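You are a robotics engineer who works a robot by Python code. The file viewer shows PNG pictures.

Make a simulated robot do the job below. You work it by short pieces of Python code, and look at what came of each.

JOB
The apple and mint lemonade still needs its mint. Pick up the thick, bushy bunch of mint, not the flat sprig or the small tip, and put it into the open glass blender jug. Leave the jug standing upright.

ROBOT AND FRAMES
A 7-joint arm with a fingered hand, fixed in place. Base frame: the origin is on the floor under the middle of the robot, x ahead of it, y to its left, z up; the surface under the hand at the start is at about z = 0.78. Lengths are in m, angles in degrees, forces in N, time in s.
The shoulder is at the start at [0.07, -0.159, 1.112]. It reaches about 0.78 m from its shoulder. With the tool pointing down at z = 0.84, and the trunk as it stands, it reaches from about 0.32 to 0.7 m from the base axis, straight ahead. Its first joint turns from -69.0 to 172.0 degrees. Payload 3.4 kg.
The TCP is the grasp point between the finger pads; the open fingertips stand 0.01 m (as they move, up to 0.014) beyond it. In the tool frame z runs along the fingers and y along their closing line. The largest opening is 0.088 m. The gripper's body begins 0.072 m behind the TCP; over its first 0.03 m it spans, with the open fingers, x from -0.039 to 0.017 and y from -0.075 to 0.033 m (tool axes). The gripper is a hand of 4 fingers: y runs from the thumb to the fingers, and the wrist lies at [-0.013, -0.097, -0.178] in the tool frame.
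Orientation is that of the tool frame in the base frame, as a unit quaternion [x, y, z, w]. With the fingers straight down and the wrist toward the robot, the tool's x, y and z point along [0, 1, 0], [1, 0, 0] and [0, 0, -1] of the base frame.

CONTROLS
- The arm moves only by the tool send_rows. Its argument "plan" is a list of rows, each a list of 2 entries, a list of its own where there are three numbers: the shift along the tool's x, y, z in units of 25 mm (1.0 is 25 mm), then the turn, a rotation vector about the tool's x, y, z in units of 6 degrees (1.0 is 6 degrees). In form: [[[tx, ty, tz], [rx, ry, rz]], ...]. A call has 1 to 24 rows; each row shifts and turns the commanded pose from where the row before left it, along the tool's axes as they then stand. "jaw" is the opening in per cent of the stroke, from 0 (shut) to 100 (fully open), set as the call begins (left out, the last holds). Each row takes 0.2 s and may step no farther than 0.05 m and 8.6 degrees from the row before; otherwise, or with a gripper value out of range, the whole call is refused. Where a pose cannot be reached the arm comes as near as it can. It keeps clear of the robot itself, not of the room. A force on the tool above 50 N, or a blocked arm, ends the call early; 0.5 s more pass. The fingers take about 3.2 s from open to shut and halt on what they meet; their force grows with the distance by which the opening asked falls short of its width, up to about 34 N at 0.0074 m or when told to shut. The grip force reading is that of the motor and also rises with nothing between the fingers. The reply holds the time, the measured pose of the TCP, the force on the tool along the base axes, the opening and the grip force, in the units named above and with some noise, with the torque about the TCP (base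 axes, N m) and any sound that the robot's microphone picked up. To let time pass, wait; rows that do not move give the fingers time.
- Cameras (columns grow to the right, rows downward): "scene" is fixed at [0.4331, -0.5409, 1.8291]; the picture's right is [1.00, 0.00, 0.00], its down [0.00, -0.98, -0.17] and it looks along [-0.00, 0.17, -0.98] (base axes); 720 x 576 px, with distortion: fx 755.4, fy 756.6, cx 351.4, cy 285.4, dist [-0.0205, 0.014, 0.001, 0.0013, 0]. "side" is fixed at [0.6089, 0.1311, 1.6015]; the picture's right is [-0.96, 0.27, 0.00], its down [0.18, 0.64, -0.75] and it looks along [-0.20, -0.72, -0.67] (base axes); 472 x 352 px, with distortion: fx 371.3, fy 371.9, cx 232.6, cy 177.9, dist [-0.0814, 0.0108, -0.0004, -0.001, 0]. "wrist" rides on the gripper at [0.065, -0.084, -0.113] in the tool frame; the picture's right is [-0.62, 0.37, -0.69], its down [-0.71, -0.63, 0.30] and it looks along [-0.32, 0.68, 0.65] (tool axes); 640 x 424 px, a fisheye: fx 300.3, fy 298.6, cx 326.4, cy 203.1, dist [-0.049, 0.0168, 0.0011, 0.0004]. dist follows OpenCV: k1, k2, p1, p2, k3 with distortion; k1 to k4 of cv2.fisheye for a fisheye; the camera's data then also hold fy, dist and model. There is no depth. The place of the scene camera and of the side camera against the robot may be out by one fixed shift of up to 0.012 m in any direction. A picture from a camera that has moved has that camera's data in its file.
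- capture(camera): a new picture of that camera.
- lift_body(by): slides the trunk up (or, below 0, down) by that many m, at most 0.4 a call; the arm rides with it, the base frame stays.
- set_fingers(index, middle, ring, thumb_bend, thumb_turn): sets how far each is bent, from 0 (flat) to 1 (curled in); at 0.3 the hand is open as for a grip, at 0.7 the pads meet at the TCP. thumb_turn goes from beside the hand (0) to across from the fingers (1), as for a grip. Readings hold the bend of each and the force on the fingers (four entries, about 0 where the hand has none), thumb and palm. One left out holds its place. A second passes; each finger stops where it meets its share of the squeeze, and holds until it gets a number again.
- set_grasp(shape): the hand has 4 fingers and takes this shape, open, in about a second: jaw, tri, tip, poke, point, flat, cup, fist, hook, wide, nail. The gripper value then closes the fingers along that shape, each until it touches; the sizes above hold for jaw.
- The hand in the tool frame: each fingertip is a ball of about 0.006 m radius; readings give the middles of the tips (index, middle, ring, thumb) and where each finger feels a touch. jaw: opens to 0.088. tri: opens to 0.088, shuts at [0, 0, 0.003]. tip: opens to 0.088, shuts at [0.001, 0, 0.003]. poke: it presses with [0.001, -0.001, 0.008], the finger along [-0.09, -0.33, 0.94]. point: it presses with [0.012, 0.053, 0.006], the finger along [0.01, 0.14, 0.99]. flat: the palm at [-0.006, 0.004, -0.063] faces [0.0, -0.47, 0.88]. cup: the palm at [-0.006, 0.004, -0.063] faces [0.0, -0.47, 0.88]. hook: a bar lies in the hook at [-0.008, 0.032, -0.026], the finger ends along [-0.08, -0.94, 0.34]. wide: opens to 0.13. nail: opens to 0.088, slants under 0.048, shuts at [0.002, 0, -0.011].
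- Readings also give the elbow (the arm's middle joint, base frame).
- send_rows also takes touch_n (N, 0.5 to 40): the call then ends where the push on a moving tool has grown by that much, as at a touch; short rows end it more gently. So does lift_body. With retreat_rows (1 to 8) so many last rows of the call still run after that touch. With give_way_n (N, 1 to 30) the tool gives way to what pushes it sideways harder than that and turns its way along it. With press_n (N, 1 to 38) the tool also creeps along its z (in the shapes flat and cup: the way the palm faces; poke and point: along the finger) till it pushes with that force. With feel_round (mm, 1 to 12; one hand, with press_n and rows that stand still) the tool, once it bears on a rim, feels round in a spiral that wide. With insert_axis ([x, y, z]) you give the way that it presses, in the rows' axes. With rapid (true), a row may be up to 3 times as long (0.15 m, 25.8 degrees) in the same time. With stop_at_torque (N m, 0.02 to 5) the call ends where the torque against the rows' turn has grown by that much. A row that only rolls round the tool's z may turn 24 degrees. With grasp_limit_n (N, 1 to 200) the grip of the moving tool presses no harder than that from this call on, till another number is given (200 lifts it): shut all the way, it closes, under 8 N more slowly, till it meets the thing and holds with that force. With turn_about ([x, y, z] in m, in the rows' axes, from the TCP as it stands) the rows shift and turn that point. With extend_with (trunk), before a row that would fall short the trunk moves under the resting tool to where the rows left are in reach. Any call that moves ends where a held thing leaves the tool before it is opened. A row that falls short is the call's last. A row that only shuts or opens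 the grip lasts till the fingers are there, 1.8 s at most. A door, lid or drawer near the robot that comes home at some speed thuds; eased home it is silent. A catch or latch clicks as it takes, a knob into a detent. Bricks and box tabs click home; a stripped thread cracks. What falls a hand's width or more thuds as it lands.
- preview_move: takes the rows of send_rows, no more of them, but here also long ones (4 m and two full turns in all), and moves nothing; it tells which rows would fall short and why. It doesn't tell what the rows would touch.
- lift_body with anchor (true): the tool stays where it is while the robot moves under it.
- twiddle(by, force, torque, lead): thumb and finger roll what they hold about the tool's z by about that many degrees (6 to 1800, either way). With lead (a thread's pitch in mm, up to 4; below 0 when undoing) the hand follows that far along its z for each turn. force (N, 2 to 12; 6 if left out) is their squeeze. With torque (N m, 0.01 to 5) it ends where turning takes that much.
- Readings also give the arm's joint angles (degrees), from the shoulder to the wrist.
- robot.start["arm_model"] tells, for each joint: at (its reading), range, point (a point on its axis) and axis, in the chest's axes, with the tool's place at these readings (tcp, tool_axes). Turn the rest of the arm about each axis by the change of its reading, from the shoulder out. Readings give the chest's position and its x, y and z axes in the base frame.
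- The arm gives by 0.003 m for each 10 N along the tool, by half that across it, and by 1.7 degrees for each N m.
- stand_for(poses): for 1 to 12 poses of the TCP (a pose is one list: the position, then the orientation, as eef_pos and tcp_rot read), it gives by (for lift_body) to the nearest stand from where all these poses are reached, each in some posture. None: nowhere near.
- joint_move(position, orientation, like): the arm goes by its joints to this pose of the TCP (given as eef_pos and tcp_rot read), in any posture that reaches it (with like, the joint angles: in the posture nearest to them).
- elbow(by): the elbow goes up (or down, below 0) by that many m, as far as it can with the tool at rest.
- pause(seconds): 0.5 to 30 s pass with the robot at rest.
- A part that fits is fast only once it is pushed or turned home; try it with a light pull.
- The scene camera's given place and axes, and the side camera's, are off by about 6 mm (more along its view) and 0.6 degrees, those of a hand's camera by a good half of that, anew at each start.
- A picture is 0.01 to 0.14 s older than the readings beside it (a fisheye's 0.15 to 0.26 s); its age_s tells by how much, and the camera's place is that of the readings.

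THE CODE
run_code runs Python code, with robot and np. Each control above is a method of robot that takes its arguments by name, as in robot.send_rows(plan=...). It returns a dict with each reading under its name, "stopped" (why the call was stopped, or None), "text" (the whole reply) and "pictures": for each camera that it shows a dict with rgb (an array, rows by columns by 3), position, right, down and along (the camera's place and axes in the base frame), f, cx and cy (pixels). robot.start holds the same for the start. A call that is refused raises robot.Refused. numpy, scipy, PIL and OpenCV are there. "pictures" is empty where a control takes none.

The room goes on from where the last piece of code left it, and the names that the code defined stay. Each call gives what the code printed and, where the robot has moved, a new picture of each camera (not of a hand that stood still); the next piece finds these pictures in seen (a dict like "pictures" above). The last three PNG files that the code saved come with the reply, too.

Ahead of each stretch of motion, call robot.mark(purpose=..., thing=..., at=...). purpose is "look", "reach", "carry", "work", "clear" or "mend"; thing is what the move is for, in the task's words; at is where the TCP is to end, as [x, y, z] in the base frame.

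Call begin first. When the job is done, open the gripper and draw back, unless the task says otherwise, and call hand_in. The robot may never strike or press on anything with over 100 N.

Request:
begin()

```text
The code runs in /workdir/runs/start0.
time_s: 0.0
eef_pos: [0.3194, -0.448, 1.2533]
tcp_rot: [0.708, 0.707, 0.0, -0.001]
wrist_force: [1.0, 1.3, -0.6]
wrist_torque: [0.0, -0.02, -0.04]
width: 0.0876
grasp_force: 0.0
shape: jaw
bend: [0.3, 0.3, 0.3, 0.3, 0.97]
finger forces: [0.0, 0.0, 0.0, 0.0, 0.1, 0.1]
fingertips: [[0.0049, 0.0487, 0.0015], [-0.0096, 0.0502, 0.0029], [-0.0232, 0.0499, 0.0002], [0.0, -0.0495, 0.001]]
joint angles: [152.1, -2.7, -92.7, 83.9, -114.7, 96.1, 96.8]
elbow: [0.2028, -0.1746, 1.361]
trunk travel left (down, up): [-0.735, 0.105]
chest position: [-0.0005, -0.0015, 1.1129]
chest axes: [[1.0, 0.0, -0.0001], [0.0, 1.0, 0.0014], [0.0001, -0.0014, 1.0]]
at 0 s; pictures: scene, wrist, side
```

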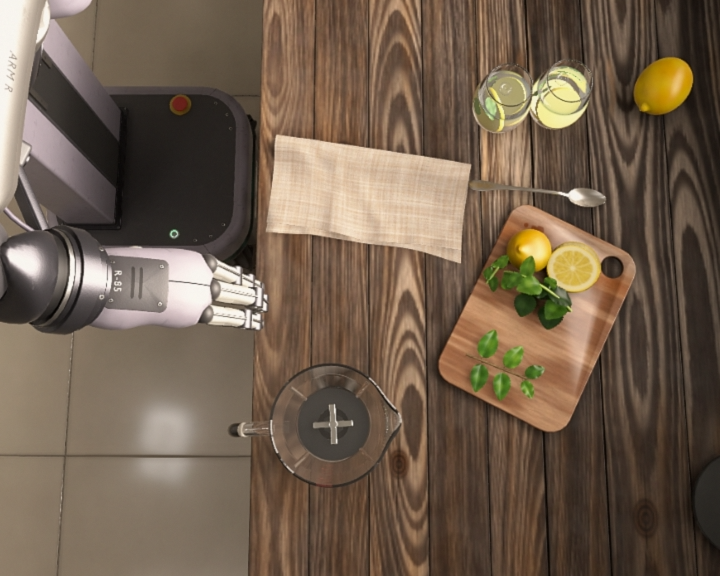

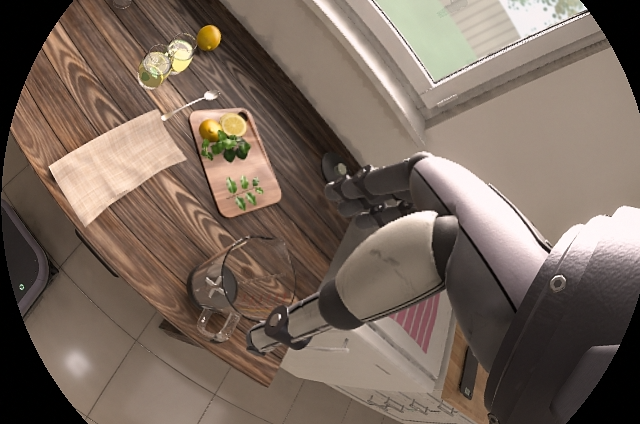

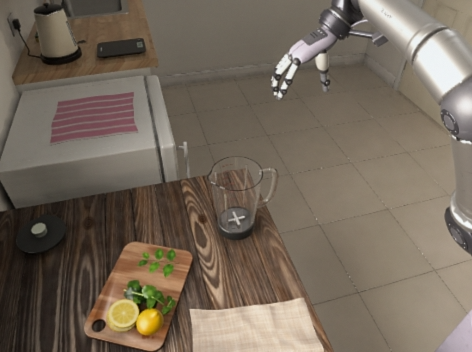

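```python
import cv2
from PIL import Image
S=robot.start
print(S.keys())
P=S['pictures']
for k,v in P.items():
    print(k,{a:b for a,b in v.items() if a!='rgb'})
print(S['arm_model'])
def crop(pic,x0,y0,x1,y1,s,name):
    im=Image.fromarray(pic['rgb']).crop((x0,y0,x1,y1)).resize(((x1-x0)*s,(y1-y0)*s),Image.BICUBIC)
    im.save(name)
crop(P['scene'],460,210,620,350,7,'a.png')
crop(P['side'],95,260,195,345,11,'b.png')
crop(P['wrist'],185,100,275,180,11,'c.png')
```

```text
dict_keys(['stopped', 'text', 'time_s', 'eef_pos', 'tcp_rot', 'wrist_force', 'wrist_torque', 'width', 'grasp_force', 'shape', 'bend', 'finger forces', 'fingertips', 'joint angles', 'elbow', 'trunk travel left (down, up)', 'chest position', 'chest axes', 'pictures', 'arm_model'])
scene {'position': array([ 0.4331, -0.5409,  1.8291]), 'right': array([1.    , 0.0014, 0.    ]), 'down': array([ 0.0014, -0.9849, -0.1733]), 'along': array([-2.000e-04,  1.733e-01, -9.849e-01]), 'f': 755.4, 'cx': 351.4, 'cy': 285.4, 'fy': 756.6, 'dist': array([-0.0205,  0.014 ,  0.001 ,  0.0013,  0.    ]), 'model': 'radial', 'age_s': 0.121}
wrist {'position': array([ 0.2361, -0.3811,  1.3653]), 'right': array([ 0.3676, -0.6208,  0.6924]), 'down': array([-0.6307, -0.7137, -0.3049]), 'along': array([ 0.6835, -0.3247, -0.6538]), 'f': 300.3, 'cx': 326.4, 'cy': 203.1, 'fy': 298.6, 'dist': array([-0.049 ,  0.0168,  0.0011,  0.0004]), 'model': 'fisheye', 'age_s': 0.172}
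side {'position': array([0.6089, 0.1311, 1.6015]), 'right': array([-0.964 ,  0.2658,  0.    ]), 'down': array([ 0.1771,  0.6422, -0.7458]), 'along': array([-0.1982, -0.719 , -0.6662]), 'f': 371.3, 'cx': 232.6, 'cy': 177.9, 'fy': 371.9, 'dist': array([-0.0814,  0.0108, -0.0004, -0.001 ,  0.    ]), 'model': 'radial', 'age_s': 0.117}
{'at': [152.14, -2.71, -92.66, 83.93, -114.72, 96.08, 96.84], 'range': [[-66.0, 170.0], [-23.0, 147.0], [-147.0, 147.0], [2.0, 144.0], [-164.0, 164.0], [-115.0, 115.0], [-172.0, 172.0]], 'point': [[0.0698, -0.0906, 0.0004], [0.0698, -0.1573, 0.0005], [0.109, -0.1532, 0.0746], [0.1998, -0.1722, 0.2494], [0.216, -0.2601, 0.289], [0.222, -0.4563, 0.3204], [0.2551, -0.4564, 0.2765]], 'axis': [[0.0, -1.0, 0.0014], [0.8842, -0.0006, -0.4672], [0.4666, 0.0485, 0.8831], [0.8842, -0.047, -0.4646], [0.0304, -0.987, 0.1578], [0.7931, 0.1199, 0.5972], [0.6017, -0.0018, -0.7987]], 'slides': [False, False, False, False, False, False, False], 'tcp': [0.3189, -0.4441, 0.1425], 'tool_axes': [[0.0004, 1.0, -0.0019], [1.0, -0.0004, -0.0001], [-0.0001, -0.0019, -1.0]]}
at 0 s; pictures: a.png, b.png, c.png
```

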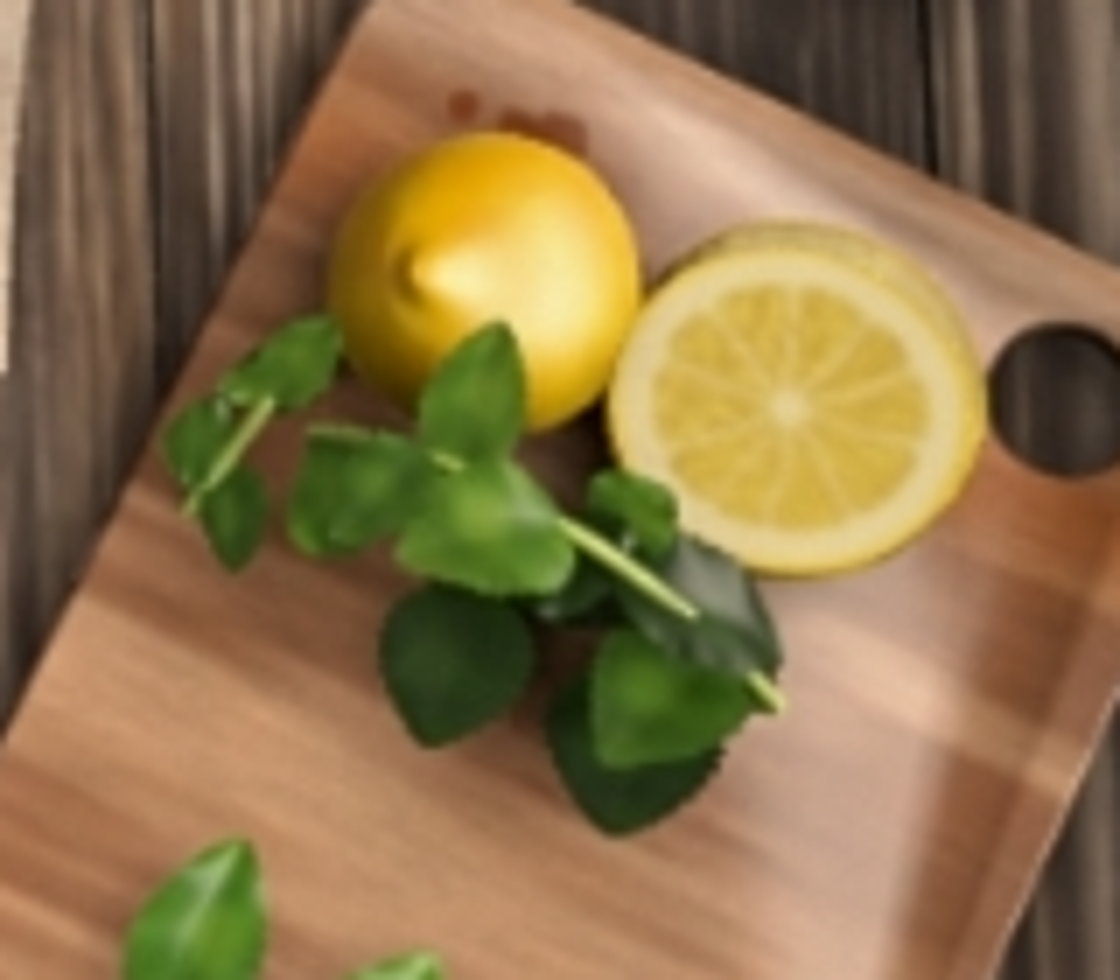

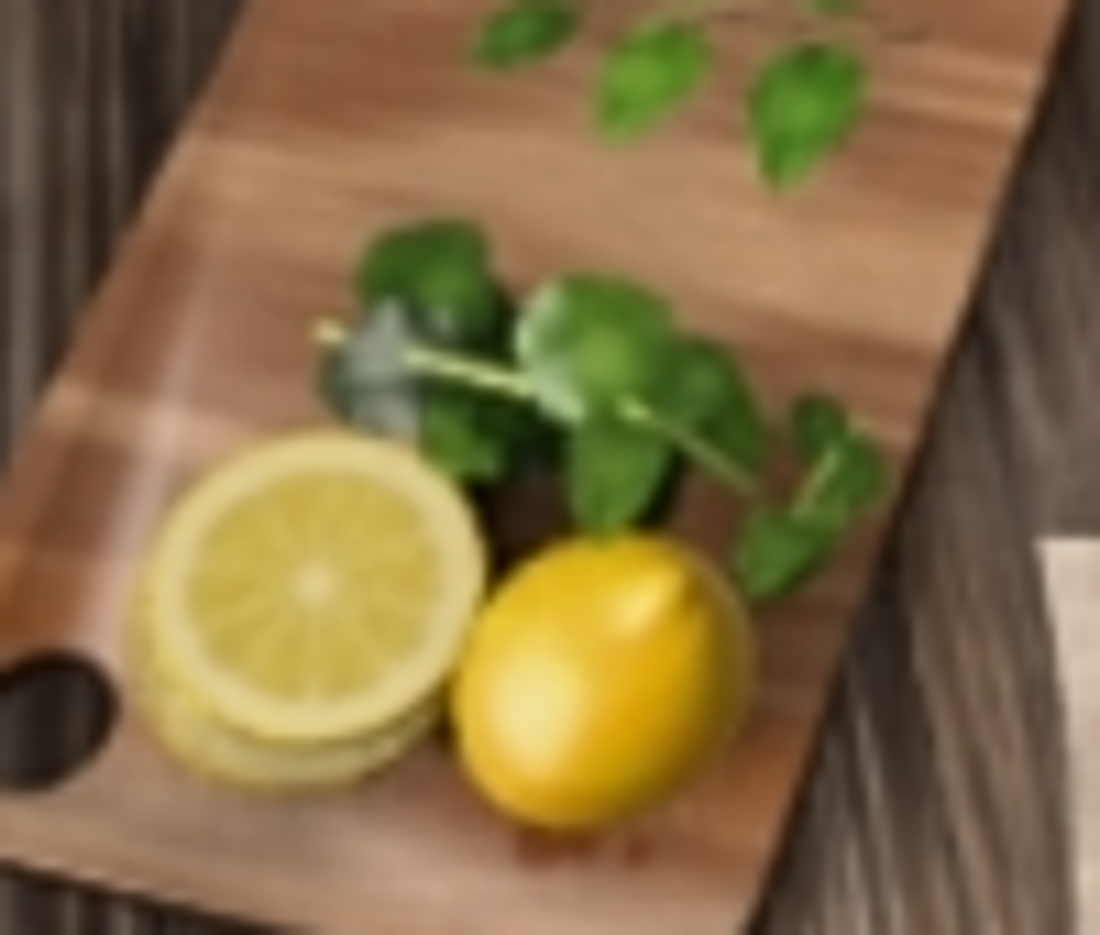

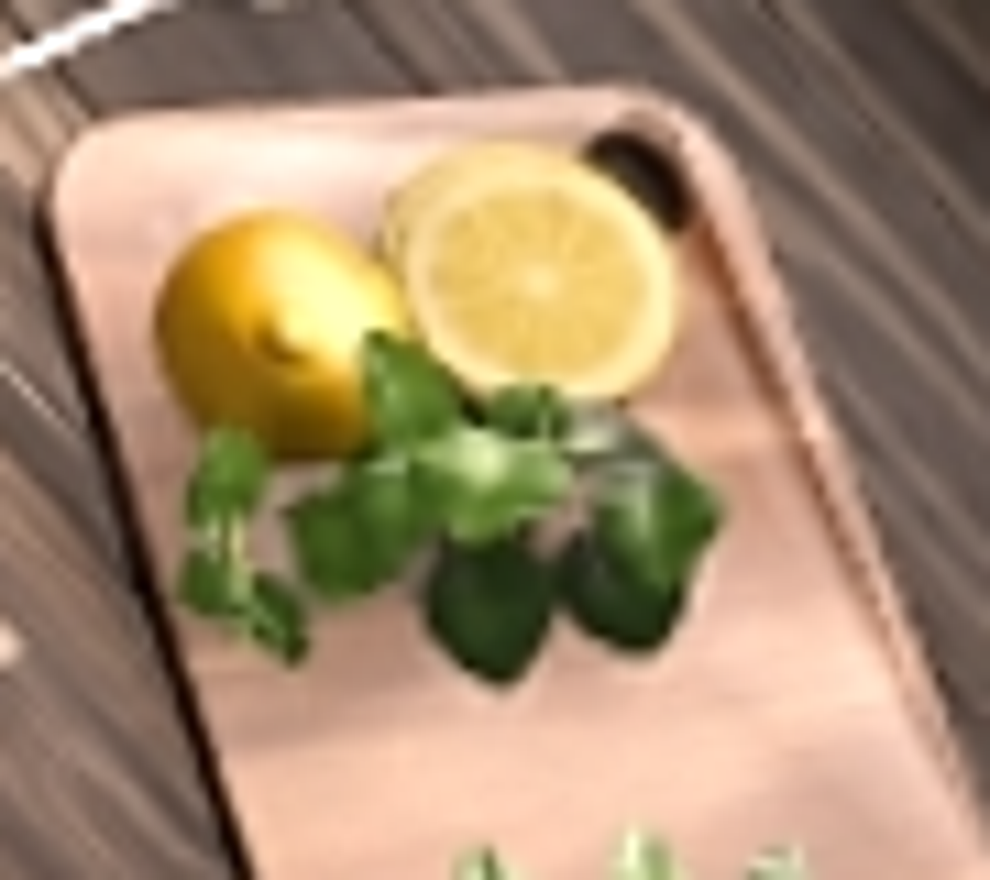

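```python
from scipy.spatial.transform import Rotation as R, Slerp
from scipy.optimize import least_squares
def Km(c): return np.array([[c['f'],0,c['cx']],[0,c['fy'],c['cy']],[0,0,1.]])
def Rm(c):
    M=np.array([c['right'],c['down'],c['along']]).T
    u,s,vt=np.linalg.svd(M); return u@vt
def ray(c,uv):
    p=np.array(uv,float).reshape(1,1,2)
    if c['model']=='fisheye': n=cv2.fisheye.undistortPoints(p,Km(c),np.array(c['dist']))[0,0]
    else: n=cv2.undistortPoints(p,Km(c),np.array(c['dist']))[0,0]
    d=Rm(c)@np.array([n[0],n[1],1]); return np.array(c['position']),d/np.linalg.norm(d)
def proj(c,X):
    X=np.atleast_2d(X).astype(float); Y=(X-c['position'])@Rm(c)
    if c['model']=='fisheye': uv=cv2.fisheye.projectPoints(Y.reshape(-1,1,3),np.zeros(3),np.zeros(3),Km(c),np.array(c['dist']))[0]
    else: uv=cv2.projectPoints(Y.reshape(-1,1,3),np.zeros(3),np.zeros(3),Km(c),np.array(c['dist']))[0]
    return uv.reshape(-1,2)
def tri(obs):
    A=np.zeros((3,3));b=np.zeros(3)
    for c,uv in obs:
        o,d=ray(c,uv);M=np.eye(3)-np.outer(d,d);A+=M;b+=M@o
    X=np.linalg.solve(A,b)
    return X,[np.round(proj(c,X)[0]-uv,1) for c,uv in obs]
def onz(c,uv,z):
    o,d=ray(c,uv);return o+d*(z-o[2])/d[2]
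sa=lambda x,y:np.array([460+x/7-.5,210+y/7-.5])
sb=lambda x,y:np.array([95+x/11-.5,260+y/11-.5])
sc=lambda x,y:np.array([185+x/11-.5,100+y/11-.5])
pts={'slice c':(sa(790,408),sb(315,582),sc(540,277)),
'lemon tip':(sa(418,272),sb(675,580),sc(283,342)),
'hole':(sa(1065,400),sb(42,720),sc(635,180)),
'leaf up tip':(sa(500,322),sb(603,540),sc(372,330)),
'stem end R':(sa(782,705),sb(315,328),None),
'stem end L':(sa(308,430),sb(755,490),None),
'stem mid':(sa(695,615),sb(405,355),None),
'stem mid2':(sa(562,523),sb(530,385),None),
'stem mid3':(sa(450,462),sb(632,408),sc(398,465)),
'dark1 tip':(sa(432,747),None,sc(503,688)),
'dark2 tip':(sa(620,835),None,sc(645,655)),
'green R tip':(sa(605,762),sb(475,222),sc(660,585)),
'big top':(sa(485,530),sb(600,345),sc(490,475)),
'small leaf':(sa(635,505),sb(460,445),sc(525,410)),
'left leaf':(sa(310,552),sb(715,340),sc(330,598)),
'tip leaf':(sa(335,318),sb(752,598),sc(225,428)),
}
np.set_printoptions(precision=4,suppress=True)
for k,v in pts.items():
    obs=[(P[n],u) for n,u in zip(['scene','side','wrist'],v) if u is not None]
    print(k,*tri(obs))
crop(P['scene'],215,345,415,505,5,'a.png')
crop(P['side'],195,145,290,250,9,'b.png')
crop(P['wrist'],175,220,310,355,7,'c.png')
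```

```text
slice c [ 0.736  -0.3329  0.8238] [array([ 2.1, -4.6]), array([0.8, 0.1]), array([1.2, 2.3])]
lemon tip [ 0.6627 -0.3094  0.8328] [array([ 2.2, -3.6]), array([1.1, 0.1]), array([1.1, 2.1])]
hole [ 0.7964 -0.3268  0.8053] [array([ 2.2, -5. ]), array([ 0.8, -0. ]), array([1.1, 2.4])]
leaf up tip [ 0.6766 -0.3198  0.8385] [array([ 2. , -4.2]), array([ 0.5, -0.2]), array([0.7, 2.3])]
stem end R [ 0.7324 -0.3969  0.8188] [array([1.9, 0.2]), array([1.1, 0.1])]
stem end L [ 0.6451 -0.3409  0.8069] [array([1.9, 0.3]), array([1.1, 0. ])]
stem mid [ 0.7135 -0.3805  0.8263] [array([1.3, 0.2]), array([0.7, 0. ])]
stem mid2 [ 0.6876 -0.3635  0.8308] [array([1.4, 0.2]), array([0.8, 0. ])]
stem mid3 [ 0.6657 -0.3471  0.8347] [array([ 1.3, -3.6]), array([1.5, 1. ]), array([2.4, 1.9])]
dark1 tip [ 0.6674 -0.3962  0.8035] [array([ 1.3, -4.8]), array([1.1, 2.6])]
dark2 tip [ 0.7041 -0.4131  0.8019] [array([ 1.4, -5. ]), array([1.1, 2.6])]
green R tip [ 0.6946 -0.4035  0.8341] [array([ 2.3, -4.7]), array([1. , 0.4]), array([1.7, 2.6])]
big top [ 0.6711 -0.3609  0.8436] [array([ 2.2, -4.4]), array([0.8, 0.1]), array([1.2, 2.5])]
small leaf [ 0.7035 -0.3539  0.8286] [array([ 2. , -3.9]), array([0.8, 0.2]), array([1.2, 2.1])]
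left leaf [ 0.6428 -0.3619  0.8231] [array([ 2.8, -4.2]), array([3.6, 2.1]), array([4.5, 2.2])]
tip leaf [ 0.6503 -0.3136  0.8134] [array([ 2.1, -4.1]), array([ 0.5, -0.3]), array([0.7, 2.3])]
at 0 s; pictures: a.png, b.png, c.png
```

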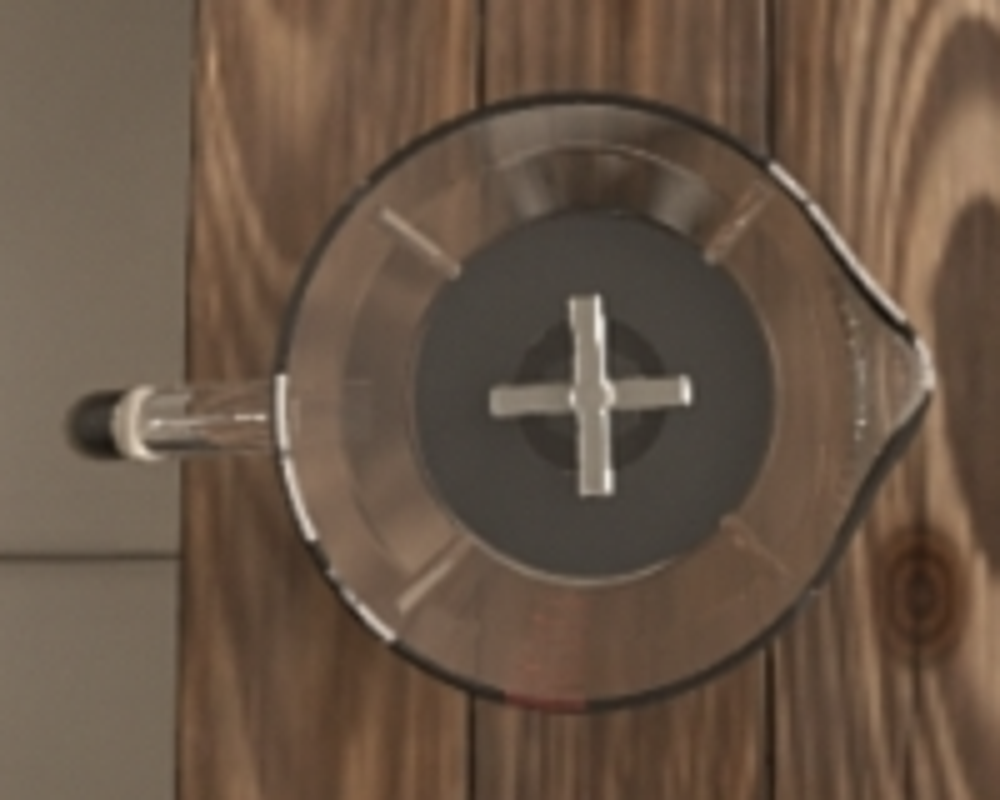

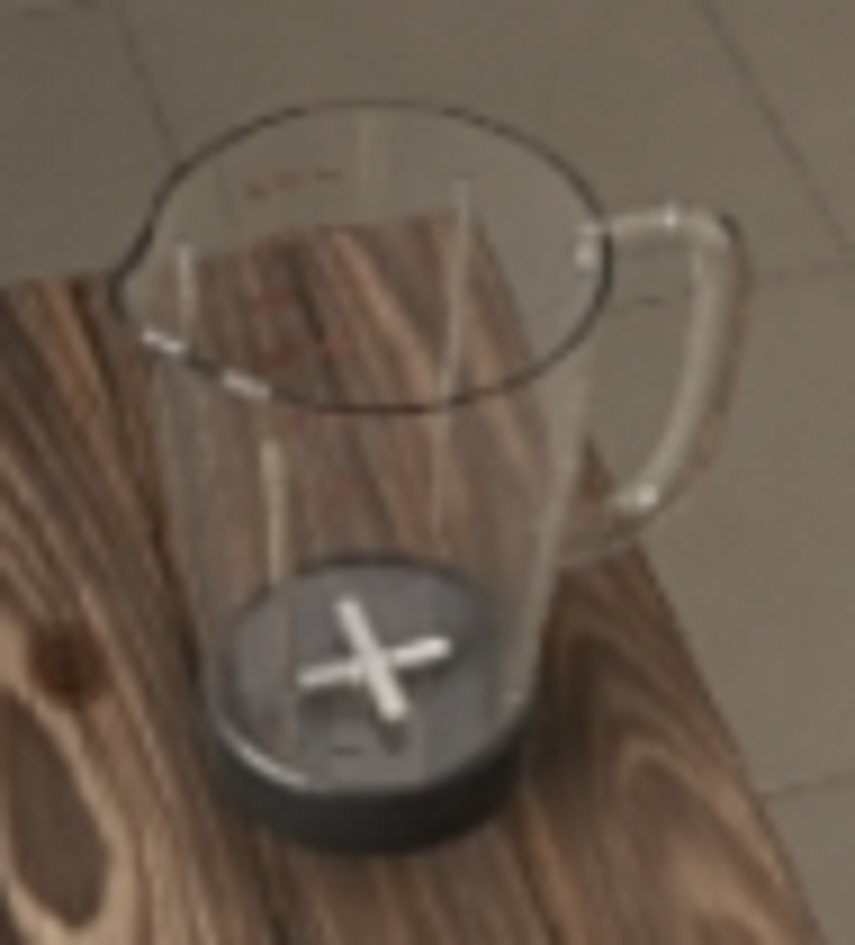

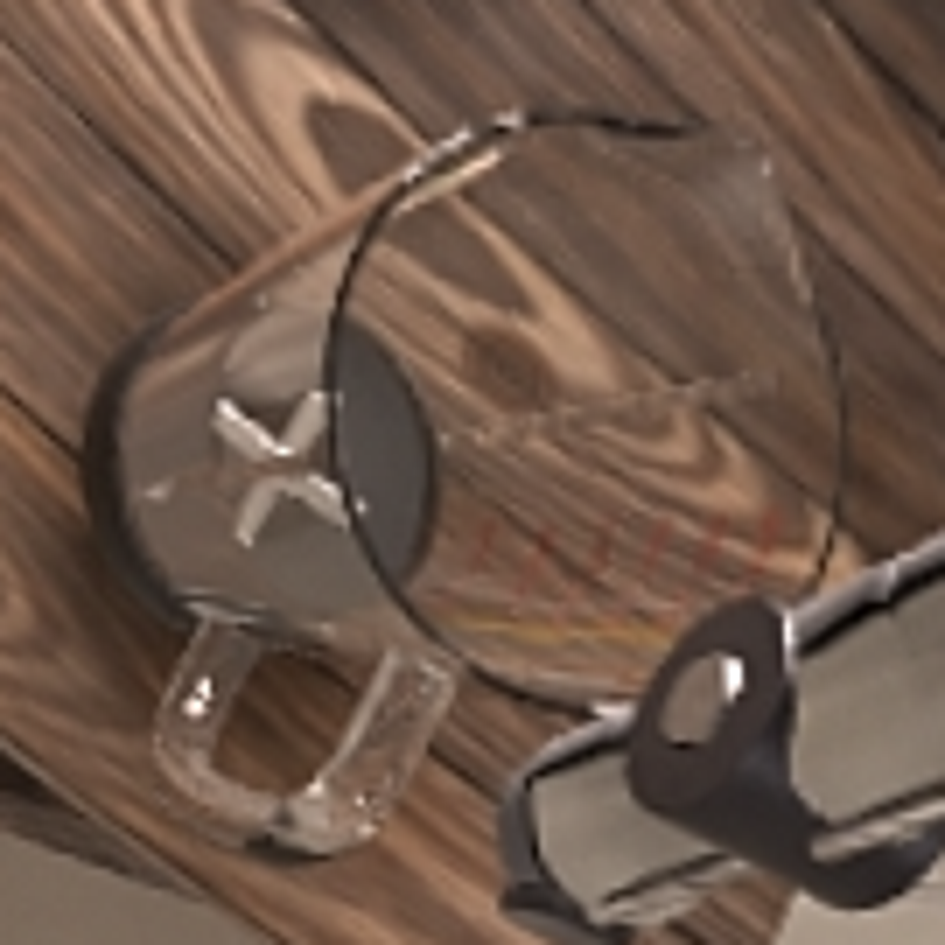

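```python
def avgcap(cam,n=6):
    out=[robot.capture(camera=cam) for i in range(n)]
    c=dict(out[-1]['pictures'][cam]); c['rgb']=np.mean([o['pictures'][cam]['rgb'].astype(float) for o in out],0).round().astype(np.uint8)
    for k in ['position','right','down','along']: c[k]=np.mean([o['pictures'][cam][k] for o in out],0)
    return c
P0={k:avgcap(k) for k in ['scene','side','wrist']}
p0=np.array(S['eef_pos']);R0=R.from_quat(S['tcp_rot'])
tips0=p0+R0.apply(np.array(S['fingertips']))
def cropm(pic,x0,y0,x1,y1,s,name,X=None,col=(255,0,0)):
    im=np.array(Image.fromarray(pic['rgb']).crop((x0,y0,x1,y1)).resize(((x1-x0)*s,(y1-y0)*s),Image.BICUBIC))
    if X is not None:
        for i,uv in enumerate(proj(pic,X)):
            q=(int((uv[0]+.5-x0)*s),int((uv[1]+.5-y0)*s))
            cv2.circle(im,q,4,col,-1); cv2.putText(im,str(i),(q[0]+5,q[1]-5),0,0.5,col,1)
    Image.fromarray(im).save(name)
cropm(P0['scene'],190,240,290,345,9,'a.png',tips0)
cropm(P0['side'],260,30,350,110,11,'b.png',tips0)
cropm(P0['wrist'],230,140,450,370,4,'c.png',tips0)
```

```text
at 0 s; pictures: a.png, b.png, c.png
```

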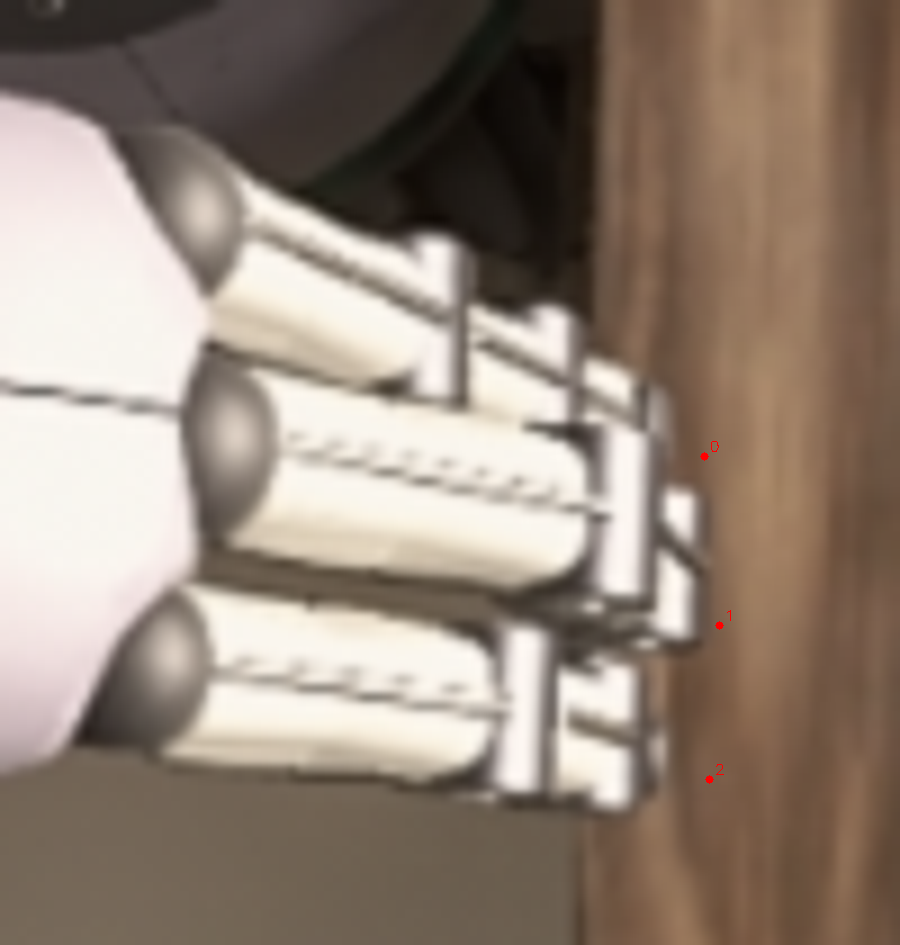

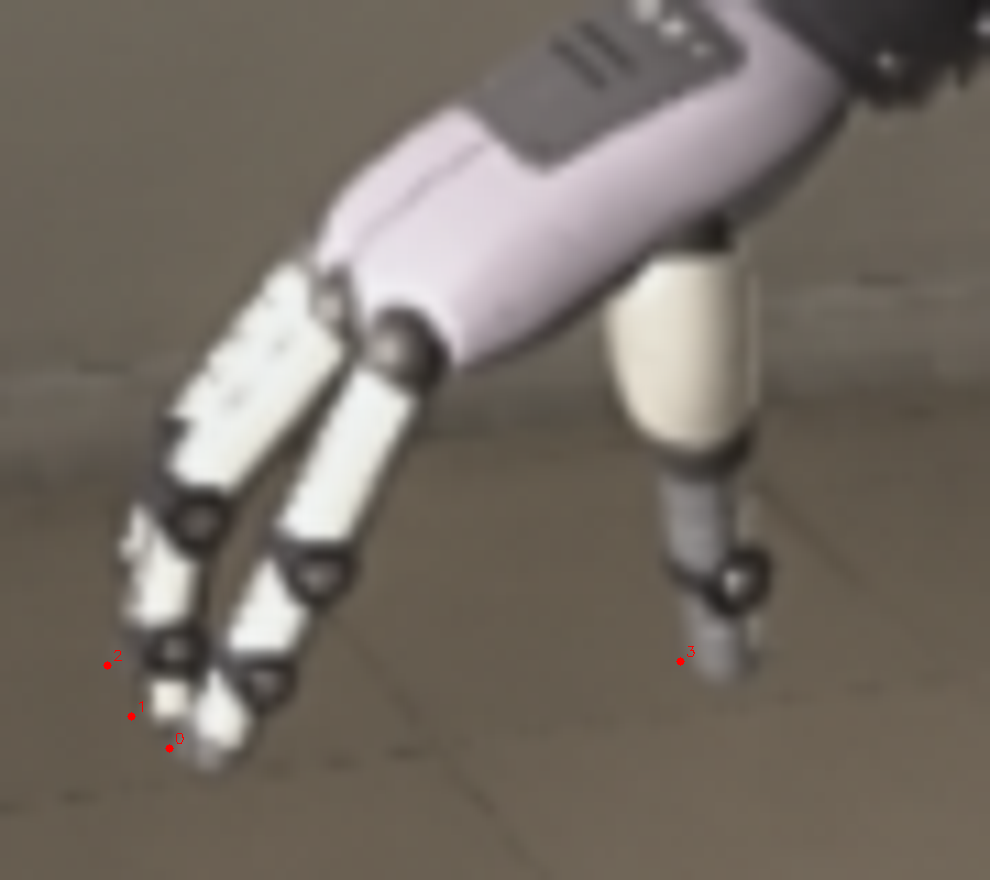

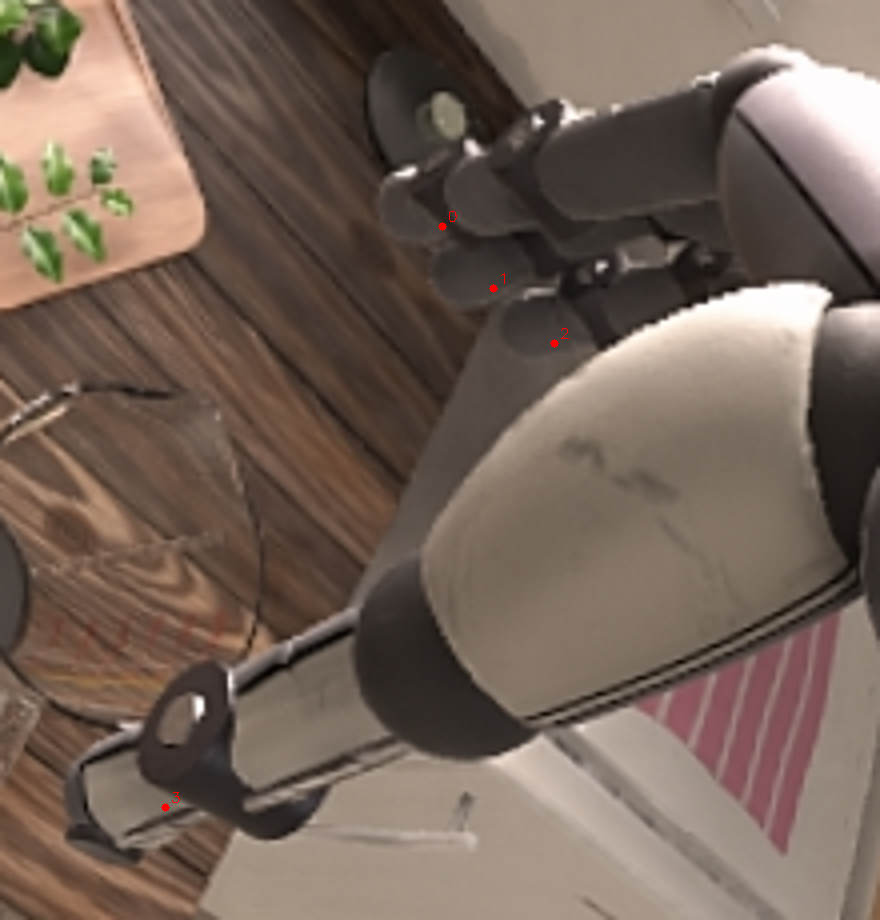

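```python
def ortho(c,x0,x1,y0,y1,z,res):
    xs=np.arange(x0,x1,res);ys=np.arange(y1,y0,-res)
    X,Y=np.meshgrid(xs,ys);uv=proj(c,np.c_[X.ravel(),Y.ravel(),np.full(X.size,z)]).astype(np.float32).reshape(X.shape+(2,))
    return cv2.remap(c['rgb'],uv[...,0],uv[...,1],cv2.INTER_CUBIC)
box=(0.28,0.96,-0.8,0.0);res=0.001
O={k:ortho(P0[k],*box,0.78,res) for k in P0}
Image.fromarray(np.hstack([O['scene'],O['side'],O['wrist']])).save('a.png')
def g(im,s=1.5):
    a=cv2.cvtColor(im,cv2.COLOR_RGB2GRAY).astype(np.float32);return cv2.GaussianBlur(a,(0,0),s)
def w2o(x,y): return int(round((x-box[0])/res)),int(round((box[3]-y)/res))
def match(Oa,Ob,x,y,h=28,sr=30,sa_=1.8,sb_=1):
    u,v=w2o(x,y)
    if min(u,v)-h-sr<0 or u+h+sr>=Oa.shape[1] or v+h+sr>=Oa.shape[0]: return None
    T=g(Oa,sa_)[v-h:v+h+1,u-h:u+h+1];I=g(Ob,sb_)[v-h-sr:v+h+sr+1,u-h-sr:u+h+sr+1]
    m=cv2.matchTemplate(I,T,cv2.TM_CCOEFF_NORMED);_,mx,_,l=cv2.minMaxLoc(m)
    return mx,(l[0]-sr)*res,-(l[1]-sr)*res
feat={'knot':(398,463),'clothA':(276,136),'clothB':(470,165),'clothC':(460,261),'clothD':(267,231),'knot2':(645,512),'arc1':(400,290),'arc2':(402,345),'arc3':(395,100),'arc4':(665,215),'arc5':(655,330),'arc6':(650,430)}
for k,uv in feat.items():
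    X=onz(P0['scene'],uv,0.78)
    print(k,X,match(O['scene'],O['side'],X[0],X[1]),match(O['scene'],O['wrist'],X[0],X[1]))
```

```text
knot [ 0.4963 -0.6001  0.78  ] (0.957414448261261, 0.003, -0.005) (0.911851704120636, 0.012, 0.01)
clothA [ 0.3221 -0.1348  0.78  ] None None
clothB [ 0.6048 -0.1788  0.78  ] (1.0, -0.002, -0.005) (0.7999833226203918, 0.015, 0.012)
clothC [ 0.5868 -0.321   0.78  ] (0.9921115636825562, 0.003, -0.006) (0.9716983437538147, 0.015, 0.009000000000000001)
clothD [ 0.3121 -0.2776  0.78  ] None None
knot2 [ 0.8272 -0.664   0.78  ] (0.9949117302894592, 0.003, -0.006) (0.9240925312042236, 0.012, 0.013000000000000001)
arc1 [ 0.5013 -0.3628  0.78  ] (0.9909511804580688, 0.003, -0.005) (0.9865280389785767, 0.013000000000000001, 0.01)
arc2 [ 0.5033 -0.4402  0.78  ] (0.9899844527244568, 0.003, -0.005) (0.9772847294807434, 0.013000000000000001, 0.01)
arc3 [ 0.4967 -0.0787  0.78  ] (0.0, -0.03, 0.03) (0.9910143613815308, 0.014, 0.011)
arc4 [ 0.8831 -0.2529  0.78  ] (1.0, 0.029, -0.01) (0.9069030284881592, 0.016, 0.014)
arc5 [ 0.8572 -0.4187  0.78  ] (0.9875685572624207, 0.004, -0.006) (0.9594717621803284, 0.014, 0.013000000000000001)
arc6 [ 0.8411 -0.5559  0.78  ] (0.9963701367378235, 0.003, -0.006) (0.9607123732566833, 0.013000000000000001, 0.012)
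at 0 s; pictures: none, as the robot has not moved
```

```python
tabobs=[]
for k in ['knot','clothC','knot2','arc1','arc2','arc3','arc4','arc5','arc6']:
    X=onz(P0['scene'],feat[k],0.78);u,v=w2o(X[0],X[1]);X=np.array([box[0]+u*res,box[3]-v*res,0.78])
    ob={'scene':proj(P0['scene'],X)[0]}
    for n in ['side','wrist']:
        if n=='side' and k in('arc3','arc4'): continue
        m=match(O['scene'],O[n],X[0],X[1]);ob[n]=proj(P0[n],X+[m[1],m[2],0])[0]
    tabobs.append(ob)
ja=lambda x,y:np.array([215+x/5-.5,345+y/5-.5]);jb=lambda x,y:np.array([195+x/9-.5,145+y/9-.5]);jc=lambda x,y:np.array([175+x/7-.5,220+y/7-.5])
free=[{n:u for n,u in zip(['scene','side','wrist'],pts[k]) if u is not None} for k in ['slice c','lemon tip','hole','leaf up tip']]
free.append({'scene':ja(591,395),'side':jb(372,662),'wrist':jc(286,466)})
free.append({'scene':ja(932,378),'side':jb(112,295),'wrist':jc(762,135)})
known=[('side',tips0[0],np.array([260+208/11-.5,30+748/11-.5]),1),('side',tips0[3],np.array([260+722/11-.5,30+657/11-.5]),1),
('wrist',tips0[0],np.array([230+412/4-.5,140+208/4-.5]),1.5),('wrist',tips0[1],np.array([230+462/4-.5,140+274/4-.5]),1.5),('wrist',tips0[2],np.array([230+528/4-.5,140+327/4-.5]),1.5),('wrist',tips0[3],np.array([230+122/4-.5,140+797/4-.5]),3),
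('scene',tips0[0],np.array([190+605/9-.5,240+430/9-.5]),2.5),('scene',tips0[2],np.array([190+600/9-.5,240+745/9-.5]),2.5)]
def corr(c,p,Rt=None):
    # p: shift and rotation in the camera's own axes
    d=dict(c);M=Rm(c);d['position']=c['position']+M@p[:3];M2=M@R.from_rotvec(p[3:]).as_matrix()
    d['right'],d['down'],d['along']=M2.T;return d
names=['scene','side','wrist']
def resid(x):
    C={n:corr(P0[n],x[6*i:6*i+6]) for i,n in enumerate(names)};r=[]
    for i,n in enumerate(names):
        s=0.55 if n=='wrist' else 1
        r+=list(x[6*i:6*i+3]/(np.array([.005,.005,.008])*s))+list(x[6*i+3:6*i+6]/(np.radians(.45)*s))
    zt=x[18];r.append((zt-0.78)/0.004)
    for ob in tabobs:
        X,_=tri([(C[n],u) for n,u in ob.items()]);r.append((X[2]-zt)/0.002)
        for n,u in ob.items(): r+=list((proj(C[n],X)[0]-u)/0.5)
    for ob in free:
        X,_=tri([(C[n],u) for n,u in ob.items()])
        for n,u in ob.items(): r+=list((proj(C[n],X)[0]-u)/0.7)
    for n,X,u,s in known: r+=list((proj(C[n],X)[0]-u)/s)
    return np.array(r)
sol=least_squares(resid,np.r_[np.zeros(18),0.78],x_scale=0.01)
print(sol.cost,sol.x[:18].reshape(3,6),sol.x[18])
CAL={n:sol.x[6*i:6*i+6] for i,n in enumerate(names)}
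C0={n:corr(P0[n],CAL[n]) for n in names}
W={}
for k,v in pts.items():
    X,e=tri([(C0[n],u) for n,u in zip(names,v) if u is not None]);W[k]=X;print(k,X,e)
for ob in free[-2:]: print(tri([(C0[n],u) for n,u in ob.items()]))
rim={'scene':[ja(580,95),ja(278,400),ja(580,710),ja(365,185),ja(370,620),ja(760,650),ja(730,135)],
'side':[jb(370,102),jb(610,260),jb(385,410),jb(530,145),jb(200,152),jb(545,360)],
'wrist':[jc(330,400),jc(375,570),jc(520,692),jc(843,440),jc(385,215)]}
def rr(p):
    return [np.linalg.norm(onz(C0[n],u,p[2])[:2]-p[:2])-p[3] for n in rim for u in rim[n]]
s=least_squares(rr,[.41,-.55,.98,.07]);print('rim',s.x,np.abs(s.fun).max());JUG=s.x
```

```text
12.681568548260318 [[ 0.0026  0.0028  0.0025  0.0027  0.01   -0.0041]
 [-0.0044  0.0003 -0.0054 -0.0032 -0.0046 -0.0029]
 [ 0.0036  0.0018  0.0012 -0.0051  0.0058 -0.0051]] 0.7828360481219268
slice c [ 0.7492 -0.3355  0.8132] [array([ 0. , -0.1]), array([0., 0.]), array([0.1, 0.1])]
lemon tip [ 0.6746 -0.3117  0.8221] [array([-0.1,  0.5]), array([0.2, 0.2]), array([ 0.1, -0.3])]
hole [ 0.8107 -0.3292  0.7941] [array([ 0.2, -0.4]), array([-0.1, -0.1]), array([-0.1,  0.2])]
leaf up tip [ 0.6886 -0.3223  0.8281] [array([-0.2,  0.1]), array([-0.3, -0.2]), array([-0.3, -0. ])]
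stem end R [ 0.7445 -0.395   0.816 ] [array([0.5, 0.1]), array([0.3, 0. ])]
stem end L [ 0.6566 -0.339   0.8042] [array([0.4, 0.1]), array([0.2, 0. ])]
stem mid [ 0.7254 -0.3786  0.8236] [array([-0.1, -0. ]), array([-0., -0.])]
stem mid2 [ 0.6993 -0.3616  0.8282] [array([-0., -0.]), array([-0., -0.])]
stem mid3 [ 0.6777 -0.35    0.8243] [array([-1. ,  0.7]), array([0.7, 1. ]), array([ 1.4, -0.5])]
dark1 tip [ 0.6816 -0.4     0.7904] [array([-0.,  0.]), array([-0., -0.])]
dark2 tip [ 0.7184 -0.4171  0.79  ] [array([ 0., -0.]), array([0., 0.])]
green R tip [ 0.707  -0.4072  0.8241] [array([ 0.1, -0.1]), array([0.3, 0.3]), array([0.4, 0.1])]
big top [ 0.6831 -0.364   0.8335] [array([-0., -0.]), array([0.1, 0. ]), array([0.1, 0. ])]
small leaf [ 0.7161 -0.3568  0.8182] [array([-0.2,  0.5]), array([0.1, 0.1]), array([ 0.1, -0.3])]
left leaf [ 0.6545 -0.3651  0.8123] [array([0.4, 0.2]), array([2.9, 2.2]), array([ 3.4, -0.3])]
tip leaf [ 0.6621 -0.316   0.8023] [array([-0.4,  0.1]), array([-0.4, -0.2]), array([-0.3, -0.1])]
(array([ 0.4217, -0.5469,  0.8157]), [array([-0.1, -0. ]), array([-0.,  0.]), array([0., 0.])])
(array([ 0.4983, -0.5416,  0.9933]), [array([-0. , -0.7]), array([-0.1,  0.1]), array([0.3, 0.5])])
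rim [ 0.4216 -0.5471  0.9882  0.0656] 0.0014049887239427211
at 0 s; pictures: none, as the robot has not moved
```

```python
def omap(c,z,name,bx=(0.61,0.81,-0.47,-0.27),res=0.0002,X=None):
    im=ortho(c,*bx,z,res).copy()
    im=(255*(im/255.)**0.7).astype(np.uint8)
    for x in np.arange(np.ceil(bx[0]*50)/50,bx[1],0.02):
        u=int((x-bx[0])/res);cv2.line(im,(u,0),(u,im.shape[0]),(200,200,255),1);cv2.putText(im,'%.2f'%x,(u+2,14),0,0.45,(255,255,255),1)
    for y in np.arange(np.ceil(bx[2]*50)/50,bx[3],0.02):
        v=int((bx[3]-y)/res);cv2.line(im,(0,v),(im.shape[1],v),(200,200,255),1);cv2.putText(im,'%.2f'%y,(2,v-3),0,0.45,(255,255,255),1)
    if X is not None:
        for p in X: cv2.circle(im,(int((p[0]-bx[0])/res),int((bx[3]-p[1])/res)),int(0.006/res),(255,0,0),2)
    Image.fromarray(im).save(name)
omap(C0['scene'],0.815,'a.png');omap(C0['side'],0.815,'b.png');omap(C0['wrist'],0.815,'c.png')
def Rdown(yaw,tilt=0):
    # yaw: direction of tool y (thumb->fingers) in base xy
    return R.from_euler('z',yaw,degrees=True)*R.from_euler('y',-tilt,degrees=True)*R.from_matrix(np.array([[0,1,0],[1,0,0],[0,0,-1.]]).T)
for yaw in [-120,-90,-60,-32,0,30,45,58,75,90]:
    q=list(Rdown(yaw).as_quat())
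    print(yaw,robot.stand_for(poses=[[0.70,-0.372,0.805]+q])['text'],'|',robot.stand_for(poses=[[0.70,-0.372,0.805]+q,[0.42,-0.547,1.05]+q,[0.42,-0.547,0.97]+q])['text'])
```

```text
-120 by: None | by: None
-90 by: None | by: None
-60 by: None | by: None
-32 by: None | by: None
0 by: None | by: None
30 by: None | by: None
45 by: None | by: None
58 by: None | by: None
75 by: None | by: None
90 by: None | by: None
at 0 s; pictures: scene, wrist, side, a.png, b.png, c.png
```

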